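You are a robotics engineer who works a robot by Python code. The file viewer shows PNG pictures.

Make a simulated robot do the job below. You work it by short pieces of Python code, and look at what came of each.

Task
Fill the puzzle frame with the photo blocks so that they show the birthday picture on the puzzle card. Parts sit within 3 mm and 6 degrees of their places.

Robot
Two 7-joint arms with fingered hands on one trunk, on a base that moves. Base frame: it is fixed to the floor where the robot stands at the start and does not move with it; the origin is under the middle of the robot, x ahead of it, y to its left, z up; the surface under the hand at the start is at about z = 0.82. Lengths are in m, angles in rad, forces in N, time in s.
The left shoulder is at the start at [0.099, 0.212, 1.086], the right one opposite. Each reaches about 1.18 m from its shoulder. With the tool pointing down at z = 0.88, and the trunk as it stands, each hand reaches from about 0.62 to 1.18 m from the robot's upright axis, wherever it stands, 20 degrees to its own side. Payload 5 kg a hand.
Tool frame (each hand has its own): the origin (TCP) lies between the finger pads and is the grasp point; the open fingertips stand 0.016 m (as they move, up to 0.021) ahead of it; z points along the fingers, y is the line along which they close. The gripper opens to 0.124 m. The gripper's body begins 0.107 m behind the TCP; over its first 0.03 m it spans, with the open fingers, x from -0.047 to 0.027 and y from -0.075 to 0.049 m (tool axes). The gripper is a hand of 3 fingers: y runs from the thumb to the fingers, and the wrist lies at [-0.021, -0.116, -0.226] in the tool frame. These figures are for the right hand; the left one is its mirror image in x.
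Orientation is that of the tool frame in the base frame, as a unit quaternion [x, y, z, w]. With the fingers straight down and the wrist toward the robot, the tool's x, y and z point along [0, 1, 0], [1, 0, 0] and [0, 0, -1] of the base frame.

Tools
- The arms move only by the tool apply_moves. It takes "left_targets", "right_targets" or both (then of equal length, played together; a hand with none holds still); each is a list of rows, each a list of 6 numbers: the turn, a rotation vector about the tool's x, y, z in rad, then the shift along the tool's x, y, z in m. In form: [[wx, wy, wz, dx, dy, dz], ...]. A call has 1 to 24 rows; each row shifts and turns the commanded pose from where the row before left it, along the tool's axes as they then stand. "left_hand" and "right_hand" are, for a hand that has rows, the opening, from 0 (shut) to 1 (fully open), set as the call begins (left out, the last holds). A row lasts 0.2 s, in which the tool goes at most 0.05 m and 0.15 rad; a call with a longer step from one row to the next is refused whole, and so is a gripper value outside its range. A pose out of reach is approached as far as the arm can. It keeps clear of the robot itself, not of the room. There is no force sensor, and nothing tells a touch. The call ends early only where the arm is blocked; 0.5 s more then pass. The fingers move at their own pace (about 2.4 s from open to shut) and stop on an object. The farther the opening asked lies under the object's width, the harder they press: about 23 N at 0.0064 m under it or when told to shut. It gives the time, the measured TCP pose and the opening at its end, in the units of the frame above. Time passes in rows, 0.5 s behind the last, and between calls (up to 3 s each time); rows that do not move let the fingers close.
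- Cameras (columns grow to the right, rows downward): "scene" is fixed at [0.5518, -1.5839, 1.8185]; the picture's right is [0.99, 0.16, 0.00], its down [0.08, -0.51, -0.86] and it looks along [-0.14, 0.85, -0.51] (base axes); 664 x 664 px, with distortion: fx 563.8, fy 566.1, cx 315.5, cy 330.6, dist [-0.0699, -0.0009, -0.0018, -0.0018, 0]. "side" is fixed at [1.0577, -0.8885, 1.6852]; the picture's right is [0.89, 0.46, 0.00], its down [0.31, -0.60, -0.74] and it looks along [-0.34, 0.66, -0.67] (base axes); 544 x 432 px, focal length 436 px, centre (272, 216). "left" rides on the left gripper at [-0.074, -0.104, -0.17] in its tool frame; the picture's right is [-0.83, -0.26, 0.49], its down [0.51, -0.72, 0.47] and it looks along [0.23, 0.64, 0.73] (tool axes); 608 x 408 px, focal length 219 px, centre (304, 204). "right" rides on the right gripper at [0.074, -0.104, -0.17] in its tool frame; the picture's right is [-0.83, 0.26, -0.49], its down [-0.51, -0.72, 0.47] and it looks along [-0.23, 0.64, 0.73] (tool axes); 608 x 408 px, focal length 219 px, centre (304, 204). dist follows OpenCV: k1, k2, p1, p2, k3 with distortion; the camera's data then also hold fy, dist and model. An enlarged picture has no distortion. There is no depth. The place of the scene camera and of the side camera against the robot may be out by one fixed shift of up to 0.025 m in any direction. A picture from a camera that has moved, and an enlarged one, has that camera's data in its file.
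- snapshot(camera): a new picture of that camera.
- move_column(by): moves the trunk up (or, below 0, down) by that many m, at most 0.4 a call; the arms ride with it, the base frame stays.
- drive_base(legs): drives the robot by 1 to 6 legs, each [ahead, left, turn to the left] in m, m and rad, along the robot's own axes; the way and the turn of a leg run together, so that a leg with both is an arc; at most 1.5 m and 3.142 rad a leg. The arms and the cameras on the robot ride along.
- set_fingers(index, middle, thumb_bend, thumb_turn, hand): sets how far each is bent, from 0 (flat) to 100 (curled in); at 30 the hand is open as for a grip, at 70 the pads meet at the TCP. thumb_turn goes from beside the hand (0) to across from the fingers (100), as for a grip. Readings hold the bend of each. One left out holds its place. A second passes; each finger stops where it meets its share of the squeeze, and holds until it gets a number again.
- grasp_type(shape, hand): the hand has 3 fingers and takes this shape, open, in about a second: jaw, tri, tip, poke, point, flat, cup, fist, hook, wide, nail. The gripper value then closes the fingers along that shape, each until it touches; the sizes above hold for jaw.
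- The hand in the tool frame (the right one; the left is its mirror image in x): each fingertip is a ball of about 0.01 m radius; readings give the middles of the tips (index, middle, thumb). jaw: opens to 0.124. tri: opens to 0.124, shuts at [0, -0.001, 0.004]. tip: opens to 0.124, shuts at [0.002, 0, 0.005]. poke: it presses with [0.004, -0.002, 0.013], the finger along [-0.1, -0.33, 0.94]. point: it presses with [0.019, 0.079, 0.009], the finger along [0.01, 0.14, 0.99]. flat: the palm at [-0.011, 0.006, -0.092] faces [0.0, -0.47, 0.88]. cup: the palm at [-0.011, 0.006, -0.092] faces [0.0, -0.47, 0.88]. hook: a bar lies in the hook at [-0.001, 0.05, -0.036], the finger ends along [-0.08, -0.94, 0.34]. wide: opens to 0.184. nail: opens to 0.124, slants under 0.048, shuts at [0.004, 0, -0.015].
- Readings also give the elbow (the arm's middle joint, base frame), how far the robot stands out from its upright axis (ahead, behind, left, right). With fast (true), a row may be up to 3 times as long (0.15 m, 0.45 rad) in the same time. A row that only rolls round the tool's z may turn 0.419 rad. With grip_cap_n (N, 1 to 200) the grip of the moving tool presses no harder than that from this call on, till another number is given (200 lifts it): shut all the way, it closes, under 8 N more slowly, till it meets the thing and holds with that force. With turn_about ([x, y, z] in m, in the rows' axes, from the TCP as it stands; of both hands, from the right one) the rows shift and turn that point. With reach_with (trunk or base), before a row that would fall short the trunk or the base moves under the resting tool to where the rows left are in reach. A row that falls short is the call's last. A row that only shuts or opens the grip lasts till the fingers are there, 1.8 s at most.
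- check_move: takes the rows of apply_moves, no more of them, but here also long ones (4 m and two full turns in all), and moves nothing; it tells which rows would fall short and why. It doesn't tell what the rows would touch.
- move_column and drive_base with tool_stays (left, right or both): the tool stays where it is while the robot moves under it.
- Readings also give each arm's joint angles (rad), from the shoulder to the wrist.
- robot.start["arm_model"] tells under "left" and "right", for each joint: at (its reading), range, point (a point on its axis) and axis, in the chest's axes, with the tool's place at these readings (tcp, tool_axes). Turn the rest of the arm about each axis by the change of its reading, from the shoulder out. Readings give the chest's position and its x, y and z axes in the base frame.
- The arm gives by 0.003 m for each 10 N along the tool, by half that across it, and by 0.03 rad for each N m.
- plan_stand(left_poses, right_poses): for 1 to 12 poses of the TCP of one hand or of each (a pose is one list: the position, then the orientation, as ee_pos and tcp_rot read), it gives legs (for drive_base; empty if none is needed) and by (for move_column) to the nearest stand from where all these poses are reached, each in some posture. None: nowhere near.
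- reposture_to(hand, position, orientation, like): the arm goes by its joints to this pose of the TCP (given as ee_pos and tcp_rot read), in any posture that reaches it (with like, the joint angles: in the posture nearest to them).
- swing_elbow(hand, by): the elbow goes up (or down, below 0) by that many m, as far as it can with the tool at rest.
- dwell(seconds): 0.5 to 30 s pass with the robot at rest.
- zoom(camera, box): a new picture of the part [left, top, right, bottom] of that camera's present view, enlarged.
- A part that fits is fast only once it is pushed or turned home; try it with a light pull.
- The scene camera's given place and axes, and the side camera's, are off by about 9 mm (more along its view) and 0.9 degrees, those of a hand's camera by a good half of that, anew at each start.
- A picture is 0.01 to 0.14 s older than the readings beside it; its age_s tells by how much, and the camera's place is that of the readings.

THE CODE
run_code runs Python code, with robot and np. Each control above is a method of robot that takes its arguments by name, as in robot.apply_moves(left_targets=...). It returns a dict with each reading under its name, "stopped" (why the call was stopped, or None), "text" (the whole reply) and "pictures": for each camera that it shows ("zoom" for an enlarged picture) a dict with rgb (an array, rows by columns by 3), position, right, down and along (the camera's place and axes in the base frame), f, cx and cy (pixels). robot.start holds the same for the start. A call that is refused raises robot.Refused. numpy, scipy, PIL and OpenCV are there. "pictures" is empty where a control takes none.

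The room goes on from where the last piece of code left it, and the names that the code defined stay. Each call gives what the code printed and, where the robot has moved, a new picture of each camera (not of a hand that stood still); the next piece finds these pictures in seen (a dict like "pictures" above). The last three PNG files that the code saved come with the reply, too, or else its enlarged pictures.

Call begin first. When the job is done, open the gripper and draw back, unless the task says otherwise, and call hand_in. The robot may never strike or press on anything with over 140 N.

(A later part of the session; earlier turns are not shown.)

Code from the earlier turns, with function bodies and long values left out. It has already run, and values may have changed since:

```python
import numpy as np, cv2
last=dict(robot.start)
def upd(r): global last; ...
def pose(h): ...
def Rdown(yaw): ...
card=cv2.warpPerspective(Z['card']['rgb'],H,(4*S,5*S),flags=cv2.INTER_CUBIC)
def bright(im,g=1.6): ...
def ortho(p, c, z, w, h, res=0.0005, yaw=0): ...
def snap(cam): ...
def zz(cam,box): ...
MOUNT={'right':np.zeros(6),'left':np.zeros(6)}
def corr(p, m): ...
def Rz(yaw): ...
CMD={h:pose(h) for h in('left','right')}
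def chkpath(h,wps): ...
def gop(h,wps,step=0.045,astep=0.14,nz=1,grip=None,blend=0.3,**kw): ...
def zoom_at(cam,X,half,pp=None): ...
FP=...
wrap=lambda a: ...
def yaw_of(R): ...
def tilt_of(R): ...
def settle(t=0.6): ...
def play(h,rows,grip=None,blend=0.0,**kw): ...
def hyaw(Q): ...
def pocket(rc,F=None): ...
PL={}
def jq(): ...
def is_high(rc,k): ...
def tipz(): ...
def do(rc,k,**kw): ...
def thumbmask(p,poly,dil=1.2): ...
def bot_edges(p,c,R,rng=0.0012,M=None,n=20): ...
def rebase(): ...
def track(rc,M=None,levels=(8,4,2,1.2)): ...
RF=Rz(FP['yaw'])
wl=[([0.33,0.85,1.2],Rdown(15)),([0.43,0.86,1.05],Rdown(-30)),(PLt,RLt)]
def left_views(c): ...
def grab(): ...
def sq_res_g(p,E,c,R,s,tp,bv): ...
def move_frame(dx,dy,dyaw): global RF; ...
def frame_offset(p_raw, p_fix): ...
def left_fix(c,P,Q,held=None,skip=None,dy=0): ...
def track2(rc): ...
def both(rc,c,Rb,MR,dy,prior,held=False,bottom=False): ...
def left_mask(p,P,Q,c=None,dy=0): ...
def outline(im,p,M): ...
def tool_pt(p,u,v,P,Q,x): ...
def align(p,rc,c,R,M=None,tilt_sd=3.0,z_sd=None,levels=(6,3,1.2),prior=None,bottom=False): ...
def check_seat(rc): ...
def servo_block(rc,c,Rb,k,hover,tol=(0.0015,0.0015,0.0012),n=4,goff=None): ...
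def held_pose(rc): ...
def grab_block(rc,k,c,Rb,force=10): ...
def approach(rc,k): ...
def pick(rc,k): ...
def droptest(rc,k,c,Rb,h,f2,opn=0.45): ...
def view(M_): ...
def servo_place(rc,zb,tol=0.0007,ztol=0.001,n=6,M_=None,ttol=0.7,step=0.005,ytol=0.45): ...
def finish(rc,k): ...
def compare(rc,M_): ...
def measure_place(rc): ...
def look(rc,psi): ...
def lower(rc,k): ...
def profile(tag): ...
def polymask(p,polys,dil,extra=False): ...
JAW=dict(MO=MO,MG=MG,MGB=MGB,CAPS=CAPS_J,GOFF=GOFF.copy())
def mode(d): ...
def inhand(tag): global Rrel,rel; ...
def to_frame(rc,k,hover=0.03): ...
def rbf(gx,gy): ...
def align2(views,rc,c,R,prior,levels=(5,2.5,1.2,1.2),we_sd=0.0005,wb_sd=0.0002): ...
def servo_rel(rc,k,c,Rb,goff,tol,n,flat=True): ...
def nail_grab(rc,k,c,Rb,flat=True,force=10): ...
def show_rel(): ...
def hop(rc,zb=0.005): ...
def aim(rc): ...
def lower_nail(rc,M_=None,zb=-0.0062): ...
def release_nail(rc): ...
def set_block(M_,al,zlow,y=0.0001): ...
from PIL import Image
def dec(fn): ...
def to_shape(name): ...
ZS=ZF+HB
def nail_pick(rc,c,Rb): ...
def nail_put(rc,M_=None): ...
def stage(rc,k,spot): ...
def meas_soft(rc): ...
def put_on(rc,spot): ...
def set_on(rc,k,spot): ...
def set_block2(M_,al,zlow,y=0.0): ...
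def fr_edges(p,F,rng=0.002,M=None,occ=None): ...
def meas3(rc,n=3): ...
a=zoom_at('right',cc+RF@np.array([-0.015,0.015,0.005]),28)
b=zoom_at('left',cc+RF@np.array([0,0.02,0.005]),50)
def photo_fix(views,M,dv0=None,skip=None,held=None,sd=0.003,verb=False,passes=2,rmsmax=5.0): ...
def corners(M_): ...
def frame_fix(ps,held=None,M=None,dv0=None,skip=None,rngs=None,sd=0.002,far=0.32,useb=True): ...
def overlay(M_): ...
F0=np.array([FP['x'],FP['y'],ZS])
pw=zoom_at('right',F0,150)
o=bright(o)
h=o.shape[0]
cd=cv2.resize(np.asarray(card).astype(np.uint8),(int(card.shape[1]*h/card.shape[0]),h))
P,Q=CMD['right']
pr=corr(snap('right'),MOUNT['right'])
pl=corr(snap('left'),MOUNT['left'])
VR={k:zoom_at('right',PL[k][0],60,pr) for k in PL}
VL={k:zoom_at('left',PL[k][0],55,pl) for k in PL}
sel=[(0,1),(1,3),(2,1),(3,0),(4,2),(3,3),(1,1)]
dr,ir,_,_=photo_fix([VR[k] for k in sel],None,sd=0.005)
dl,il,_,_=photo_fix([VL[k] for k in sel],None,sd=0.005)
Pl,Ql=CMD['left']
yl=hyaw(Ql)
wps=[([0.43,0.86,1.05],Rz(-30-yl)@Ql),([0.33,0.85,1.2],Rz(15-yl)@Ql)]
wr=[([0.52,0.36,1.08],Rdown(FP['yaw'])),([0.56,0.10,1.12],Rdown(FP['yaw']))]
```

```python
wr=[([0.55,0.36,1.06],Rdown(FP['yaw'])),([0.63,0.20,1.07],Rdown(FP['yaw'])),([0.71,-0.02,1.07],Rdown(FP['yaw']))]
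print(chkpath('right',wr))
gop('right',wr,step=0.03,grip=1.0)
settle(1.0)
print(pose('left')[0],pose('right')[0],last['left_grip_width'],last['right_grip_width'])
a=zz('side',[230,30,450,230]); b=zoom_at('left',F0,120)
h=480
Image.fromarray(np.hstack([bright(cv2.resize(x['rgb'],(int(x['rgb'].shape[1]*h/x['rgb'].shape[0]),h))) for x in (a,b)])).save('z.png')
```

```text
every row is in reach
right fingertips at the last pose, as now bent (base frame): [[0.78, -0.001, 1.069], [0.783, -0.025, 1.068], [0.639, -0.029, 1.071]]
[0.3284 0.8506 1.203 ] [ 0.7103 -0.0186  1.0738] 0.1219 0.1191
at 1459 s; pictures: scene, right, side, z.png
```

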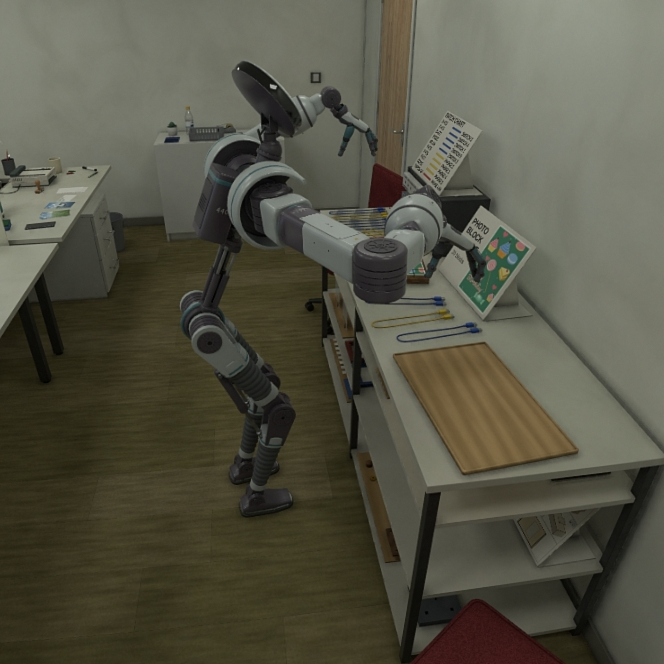

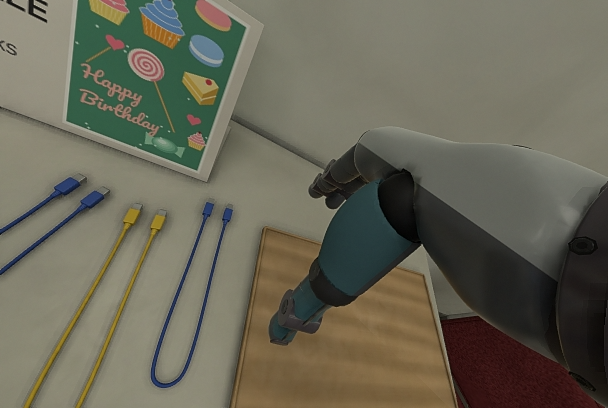

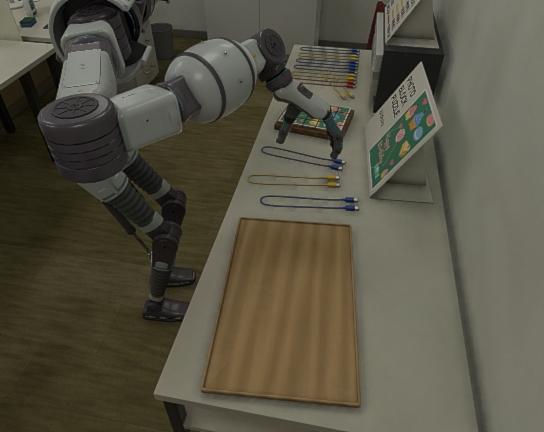

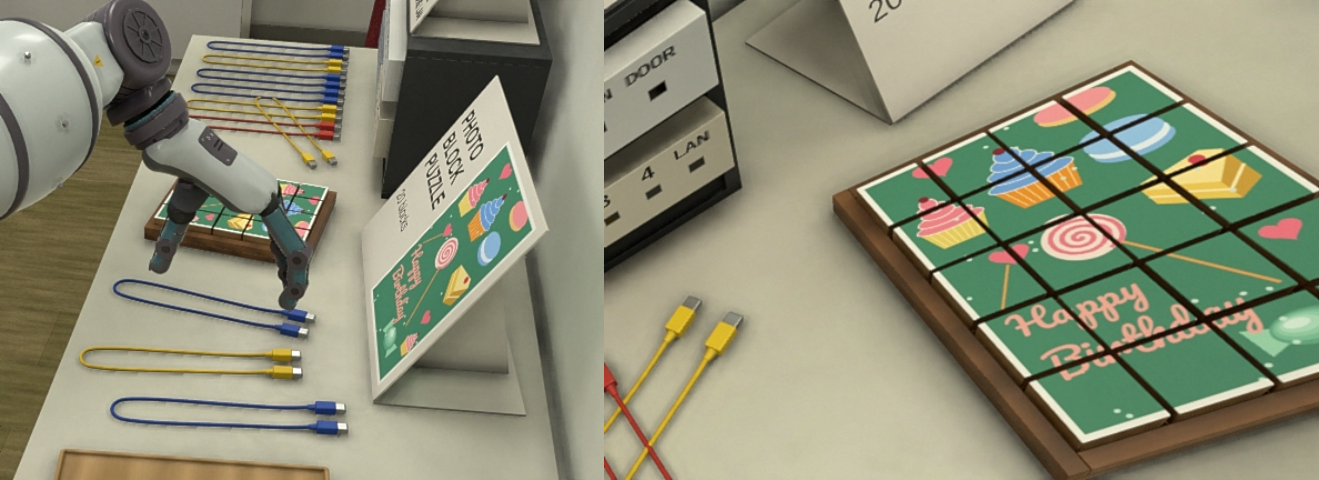

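```python
s0=robot.start['pictures']['side']['rgb']; s1=snap('side')['rgb']
c0=robot.start['pictures']['scene']['rgb']; c1=snap('scene')['rgb']
def cr(im,b,f): return bright(cv2.resize(im[b[1]:b[3],b[0]:b[2]],None,fx=f,fy=f,interpolation=cv2.INTER_CUBIC))
top=np.hstack([cr(s0,(230,30,460,240),3),cr(s1,(230,30,460,240),3)])
bot=np.hstack([cr(c0,(315,100,660,480),2),cr(c1,(315,100,660,480),2)])
Image.fromarray(np.vstack([top,bot])).save('z.png')
```

```text
at 1459 s; pictures: z.png
```

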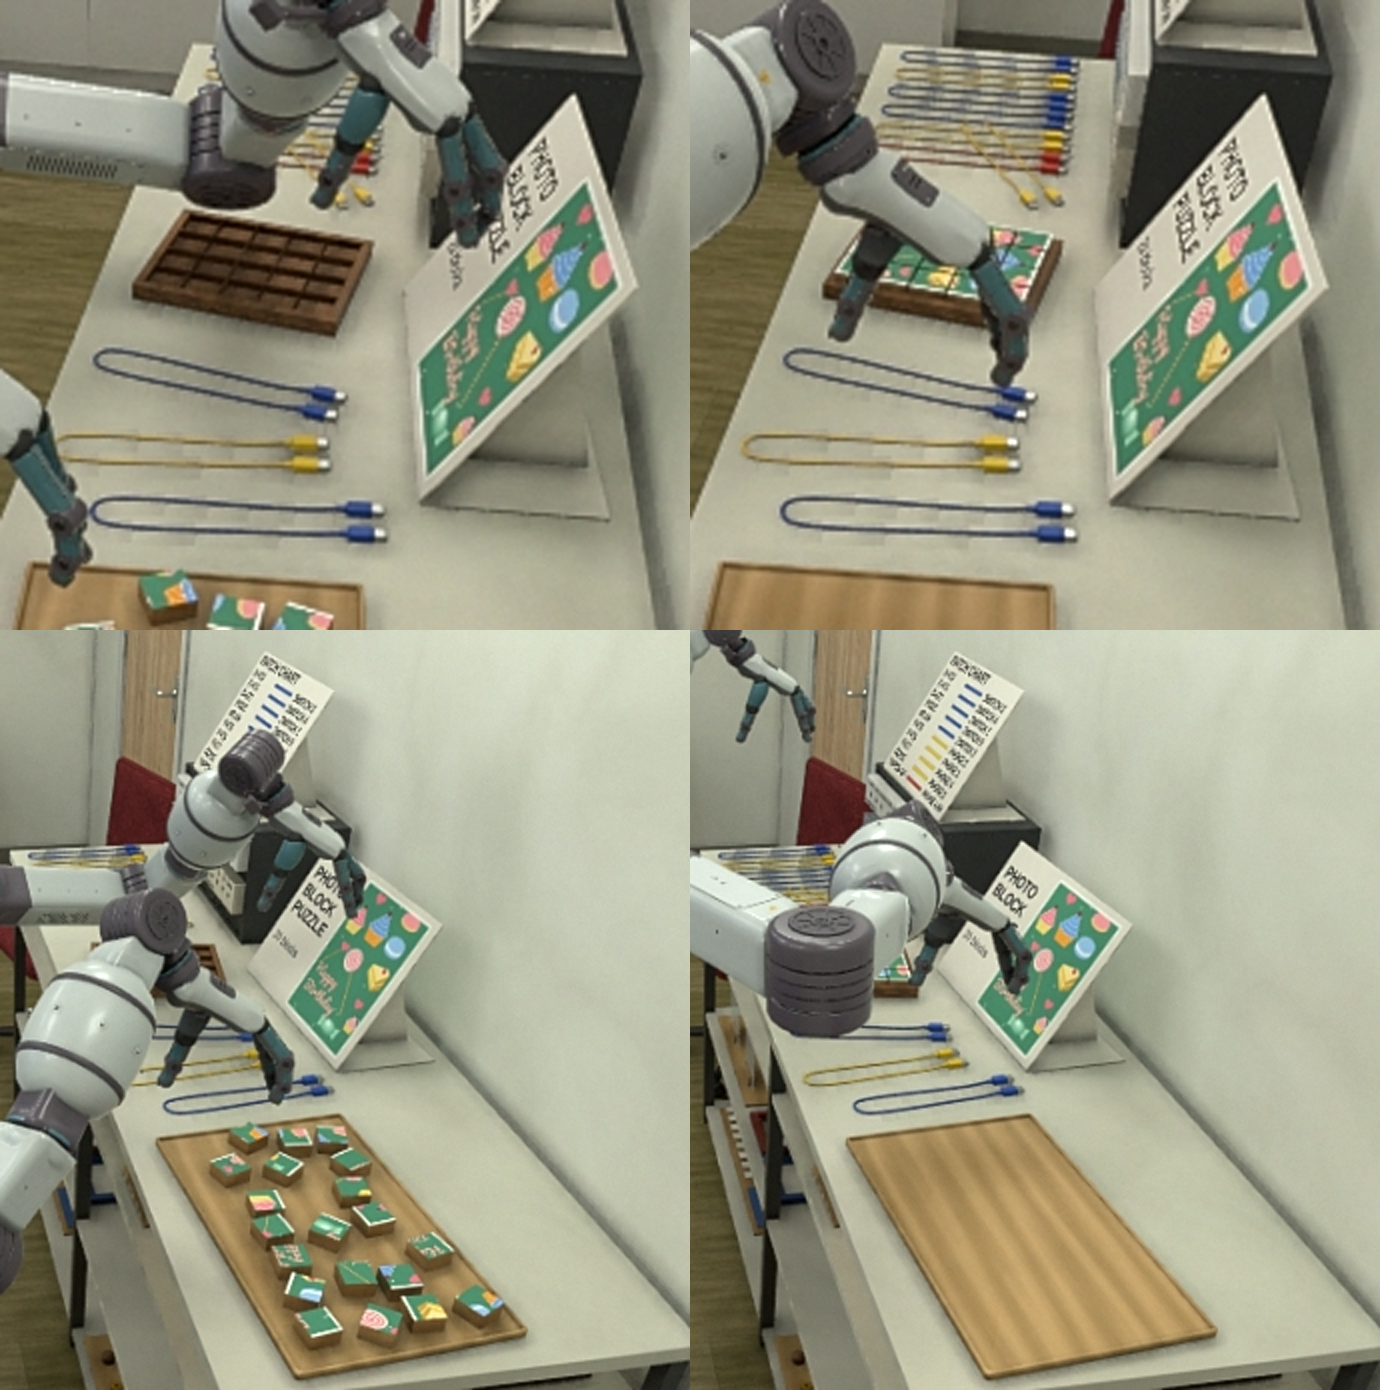

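Request:
hand_in()

```text
Handed in.
```

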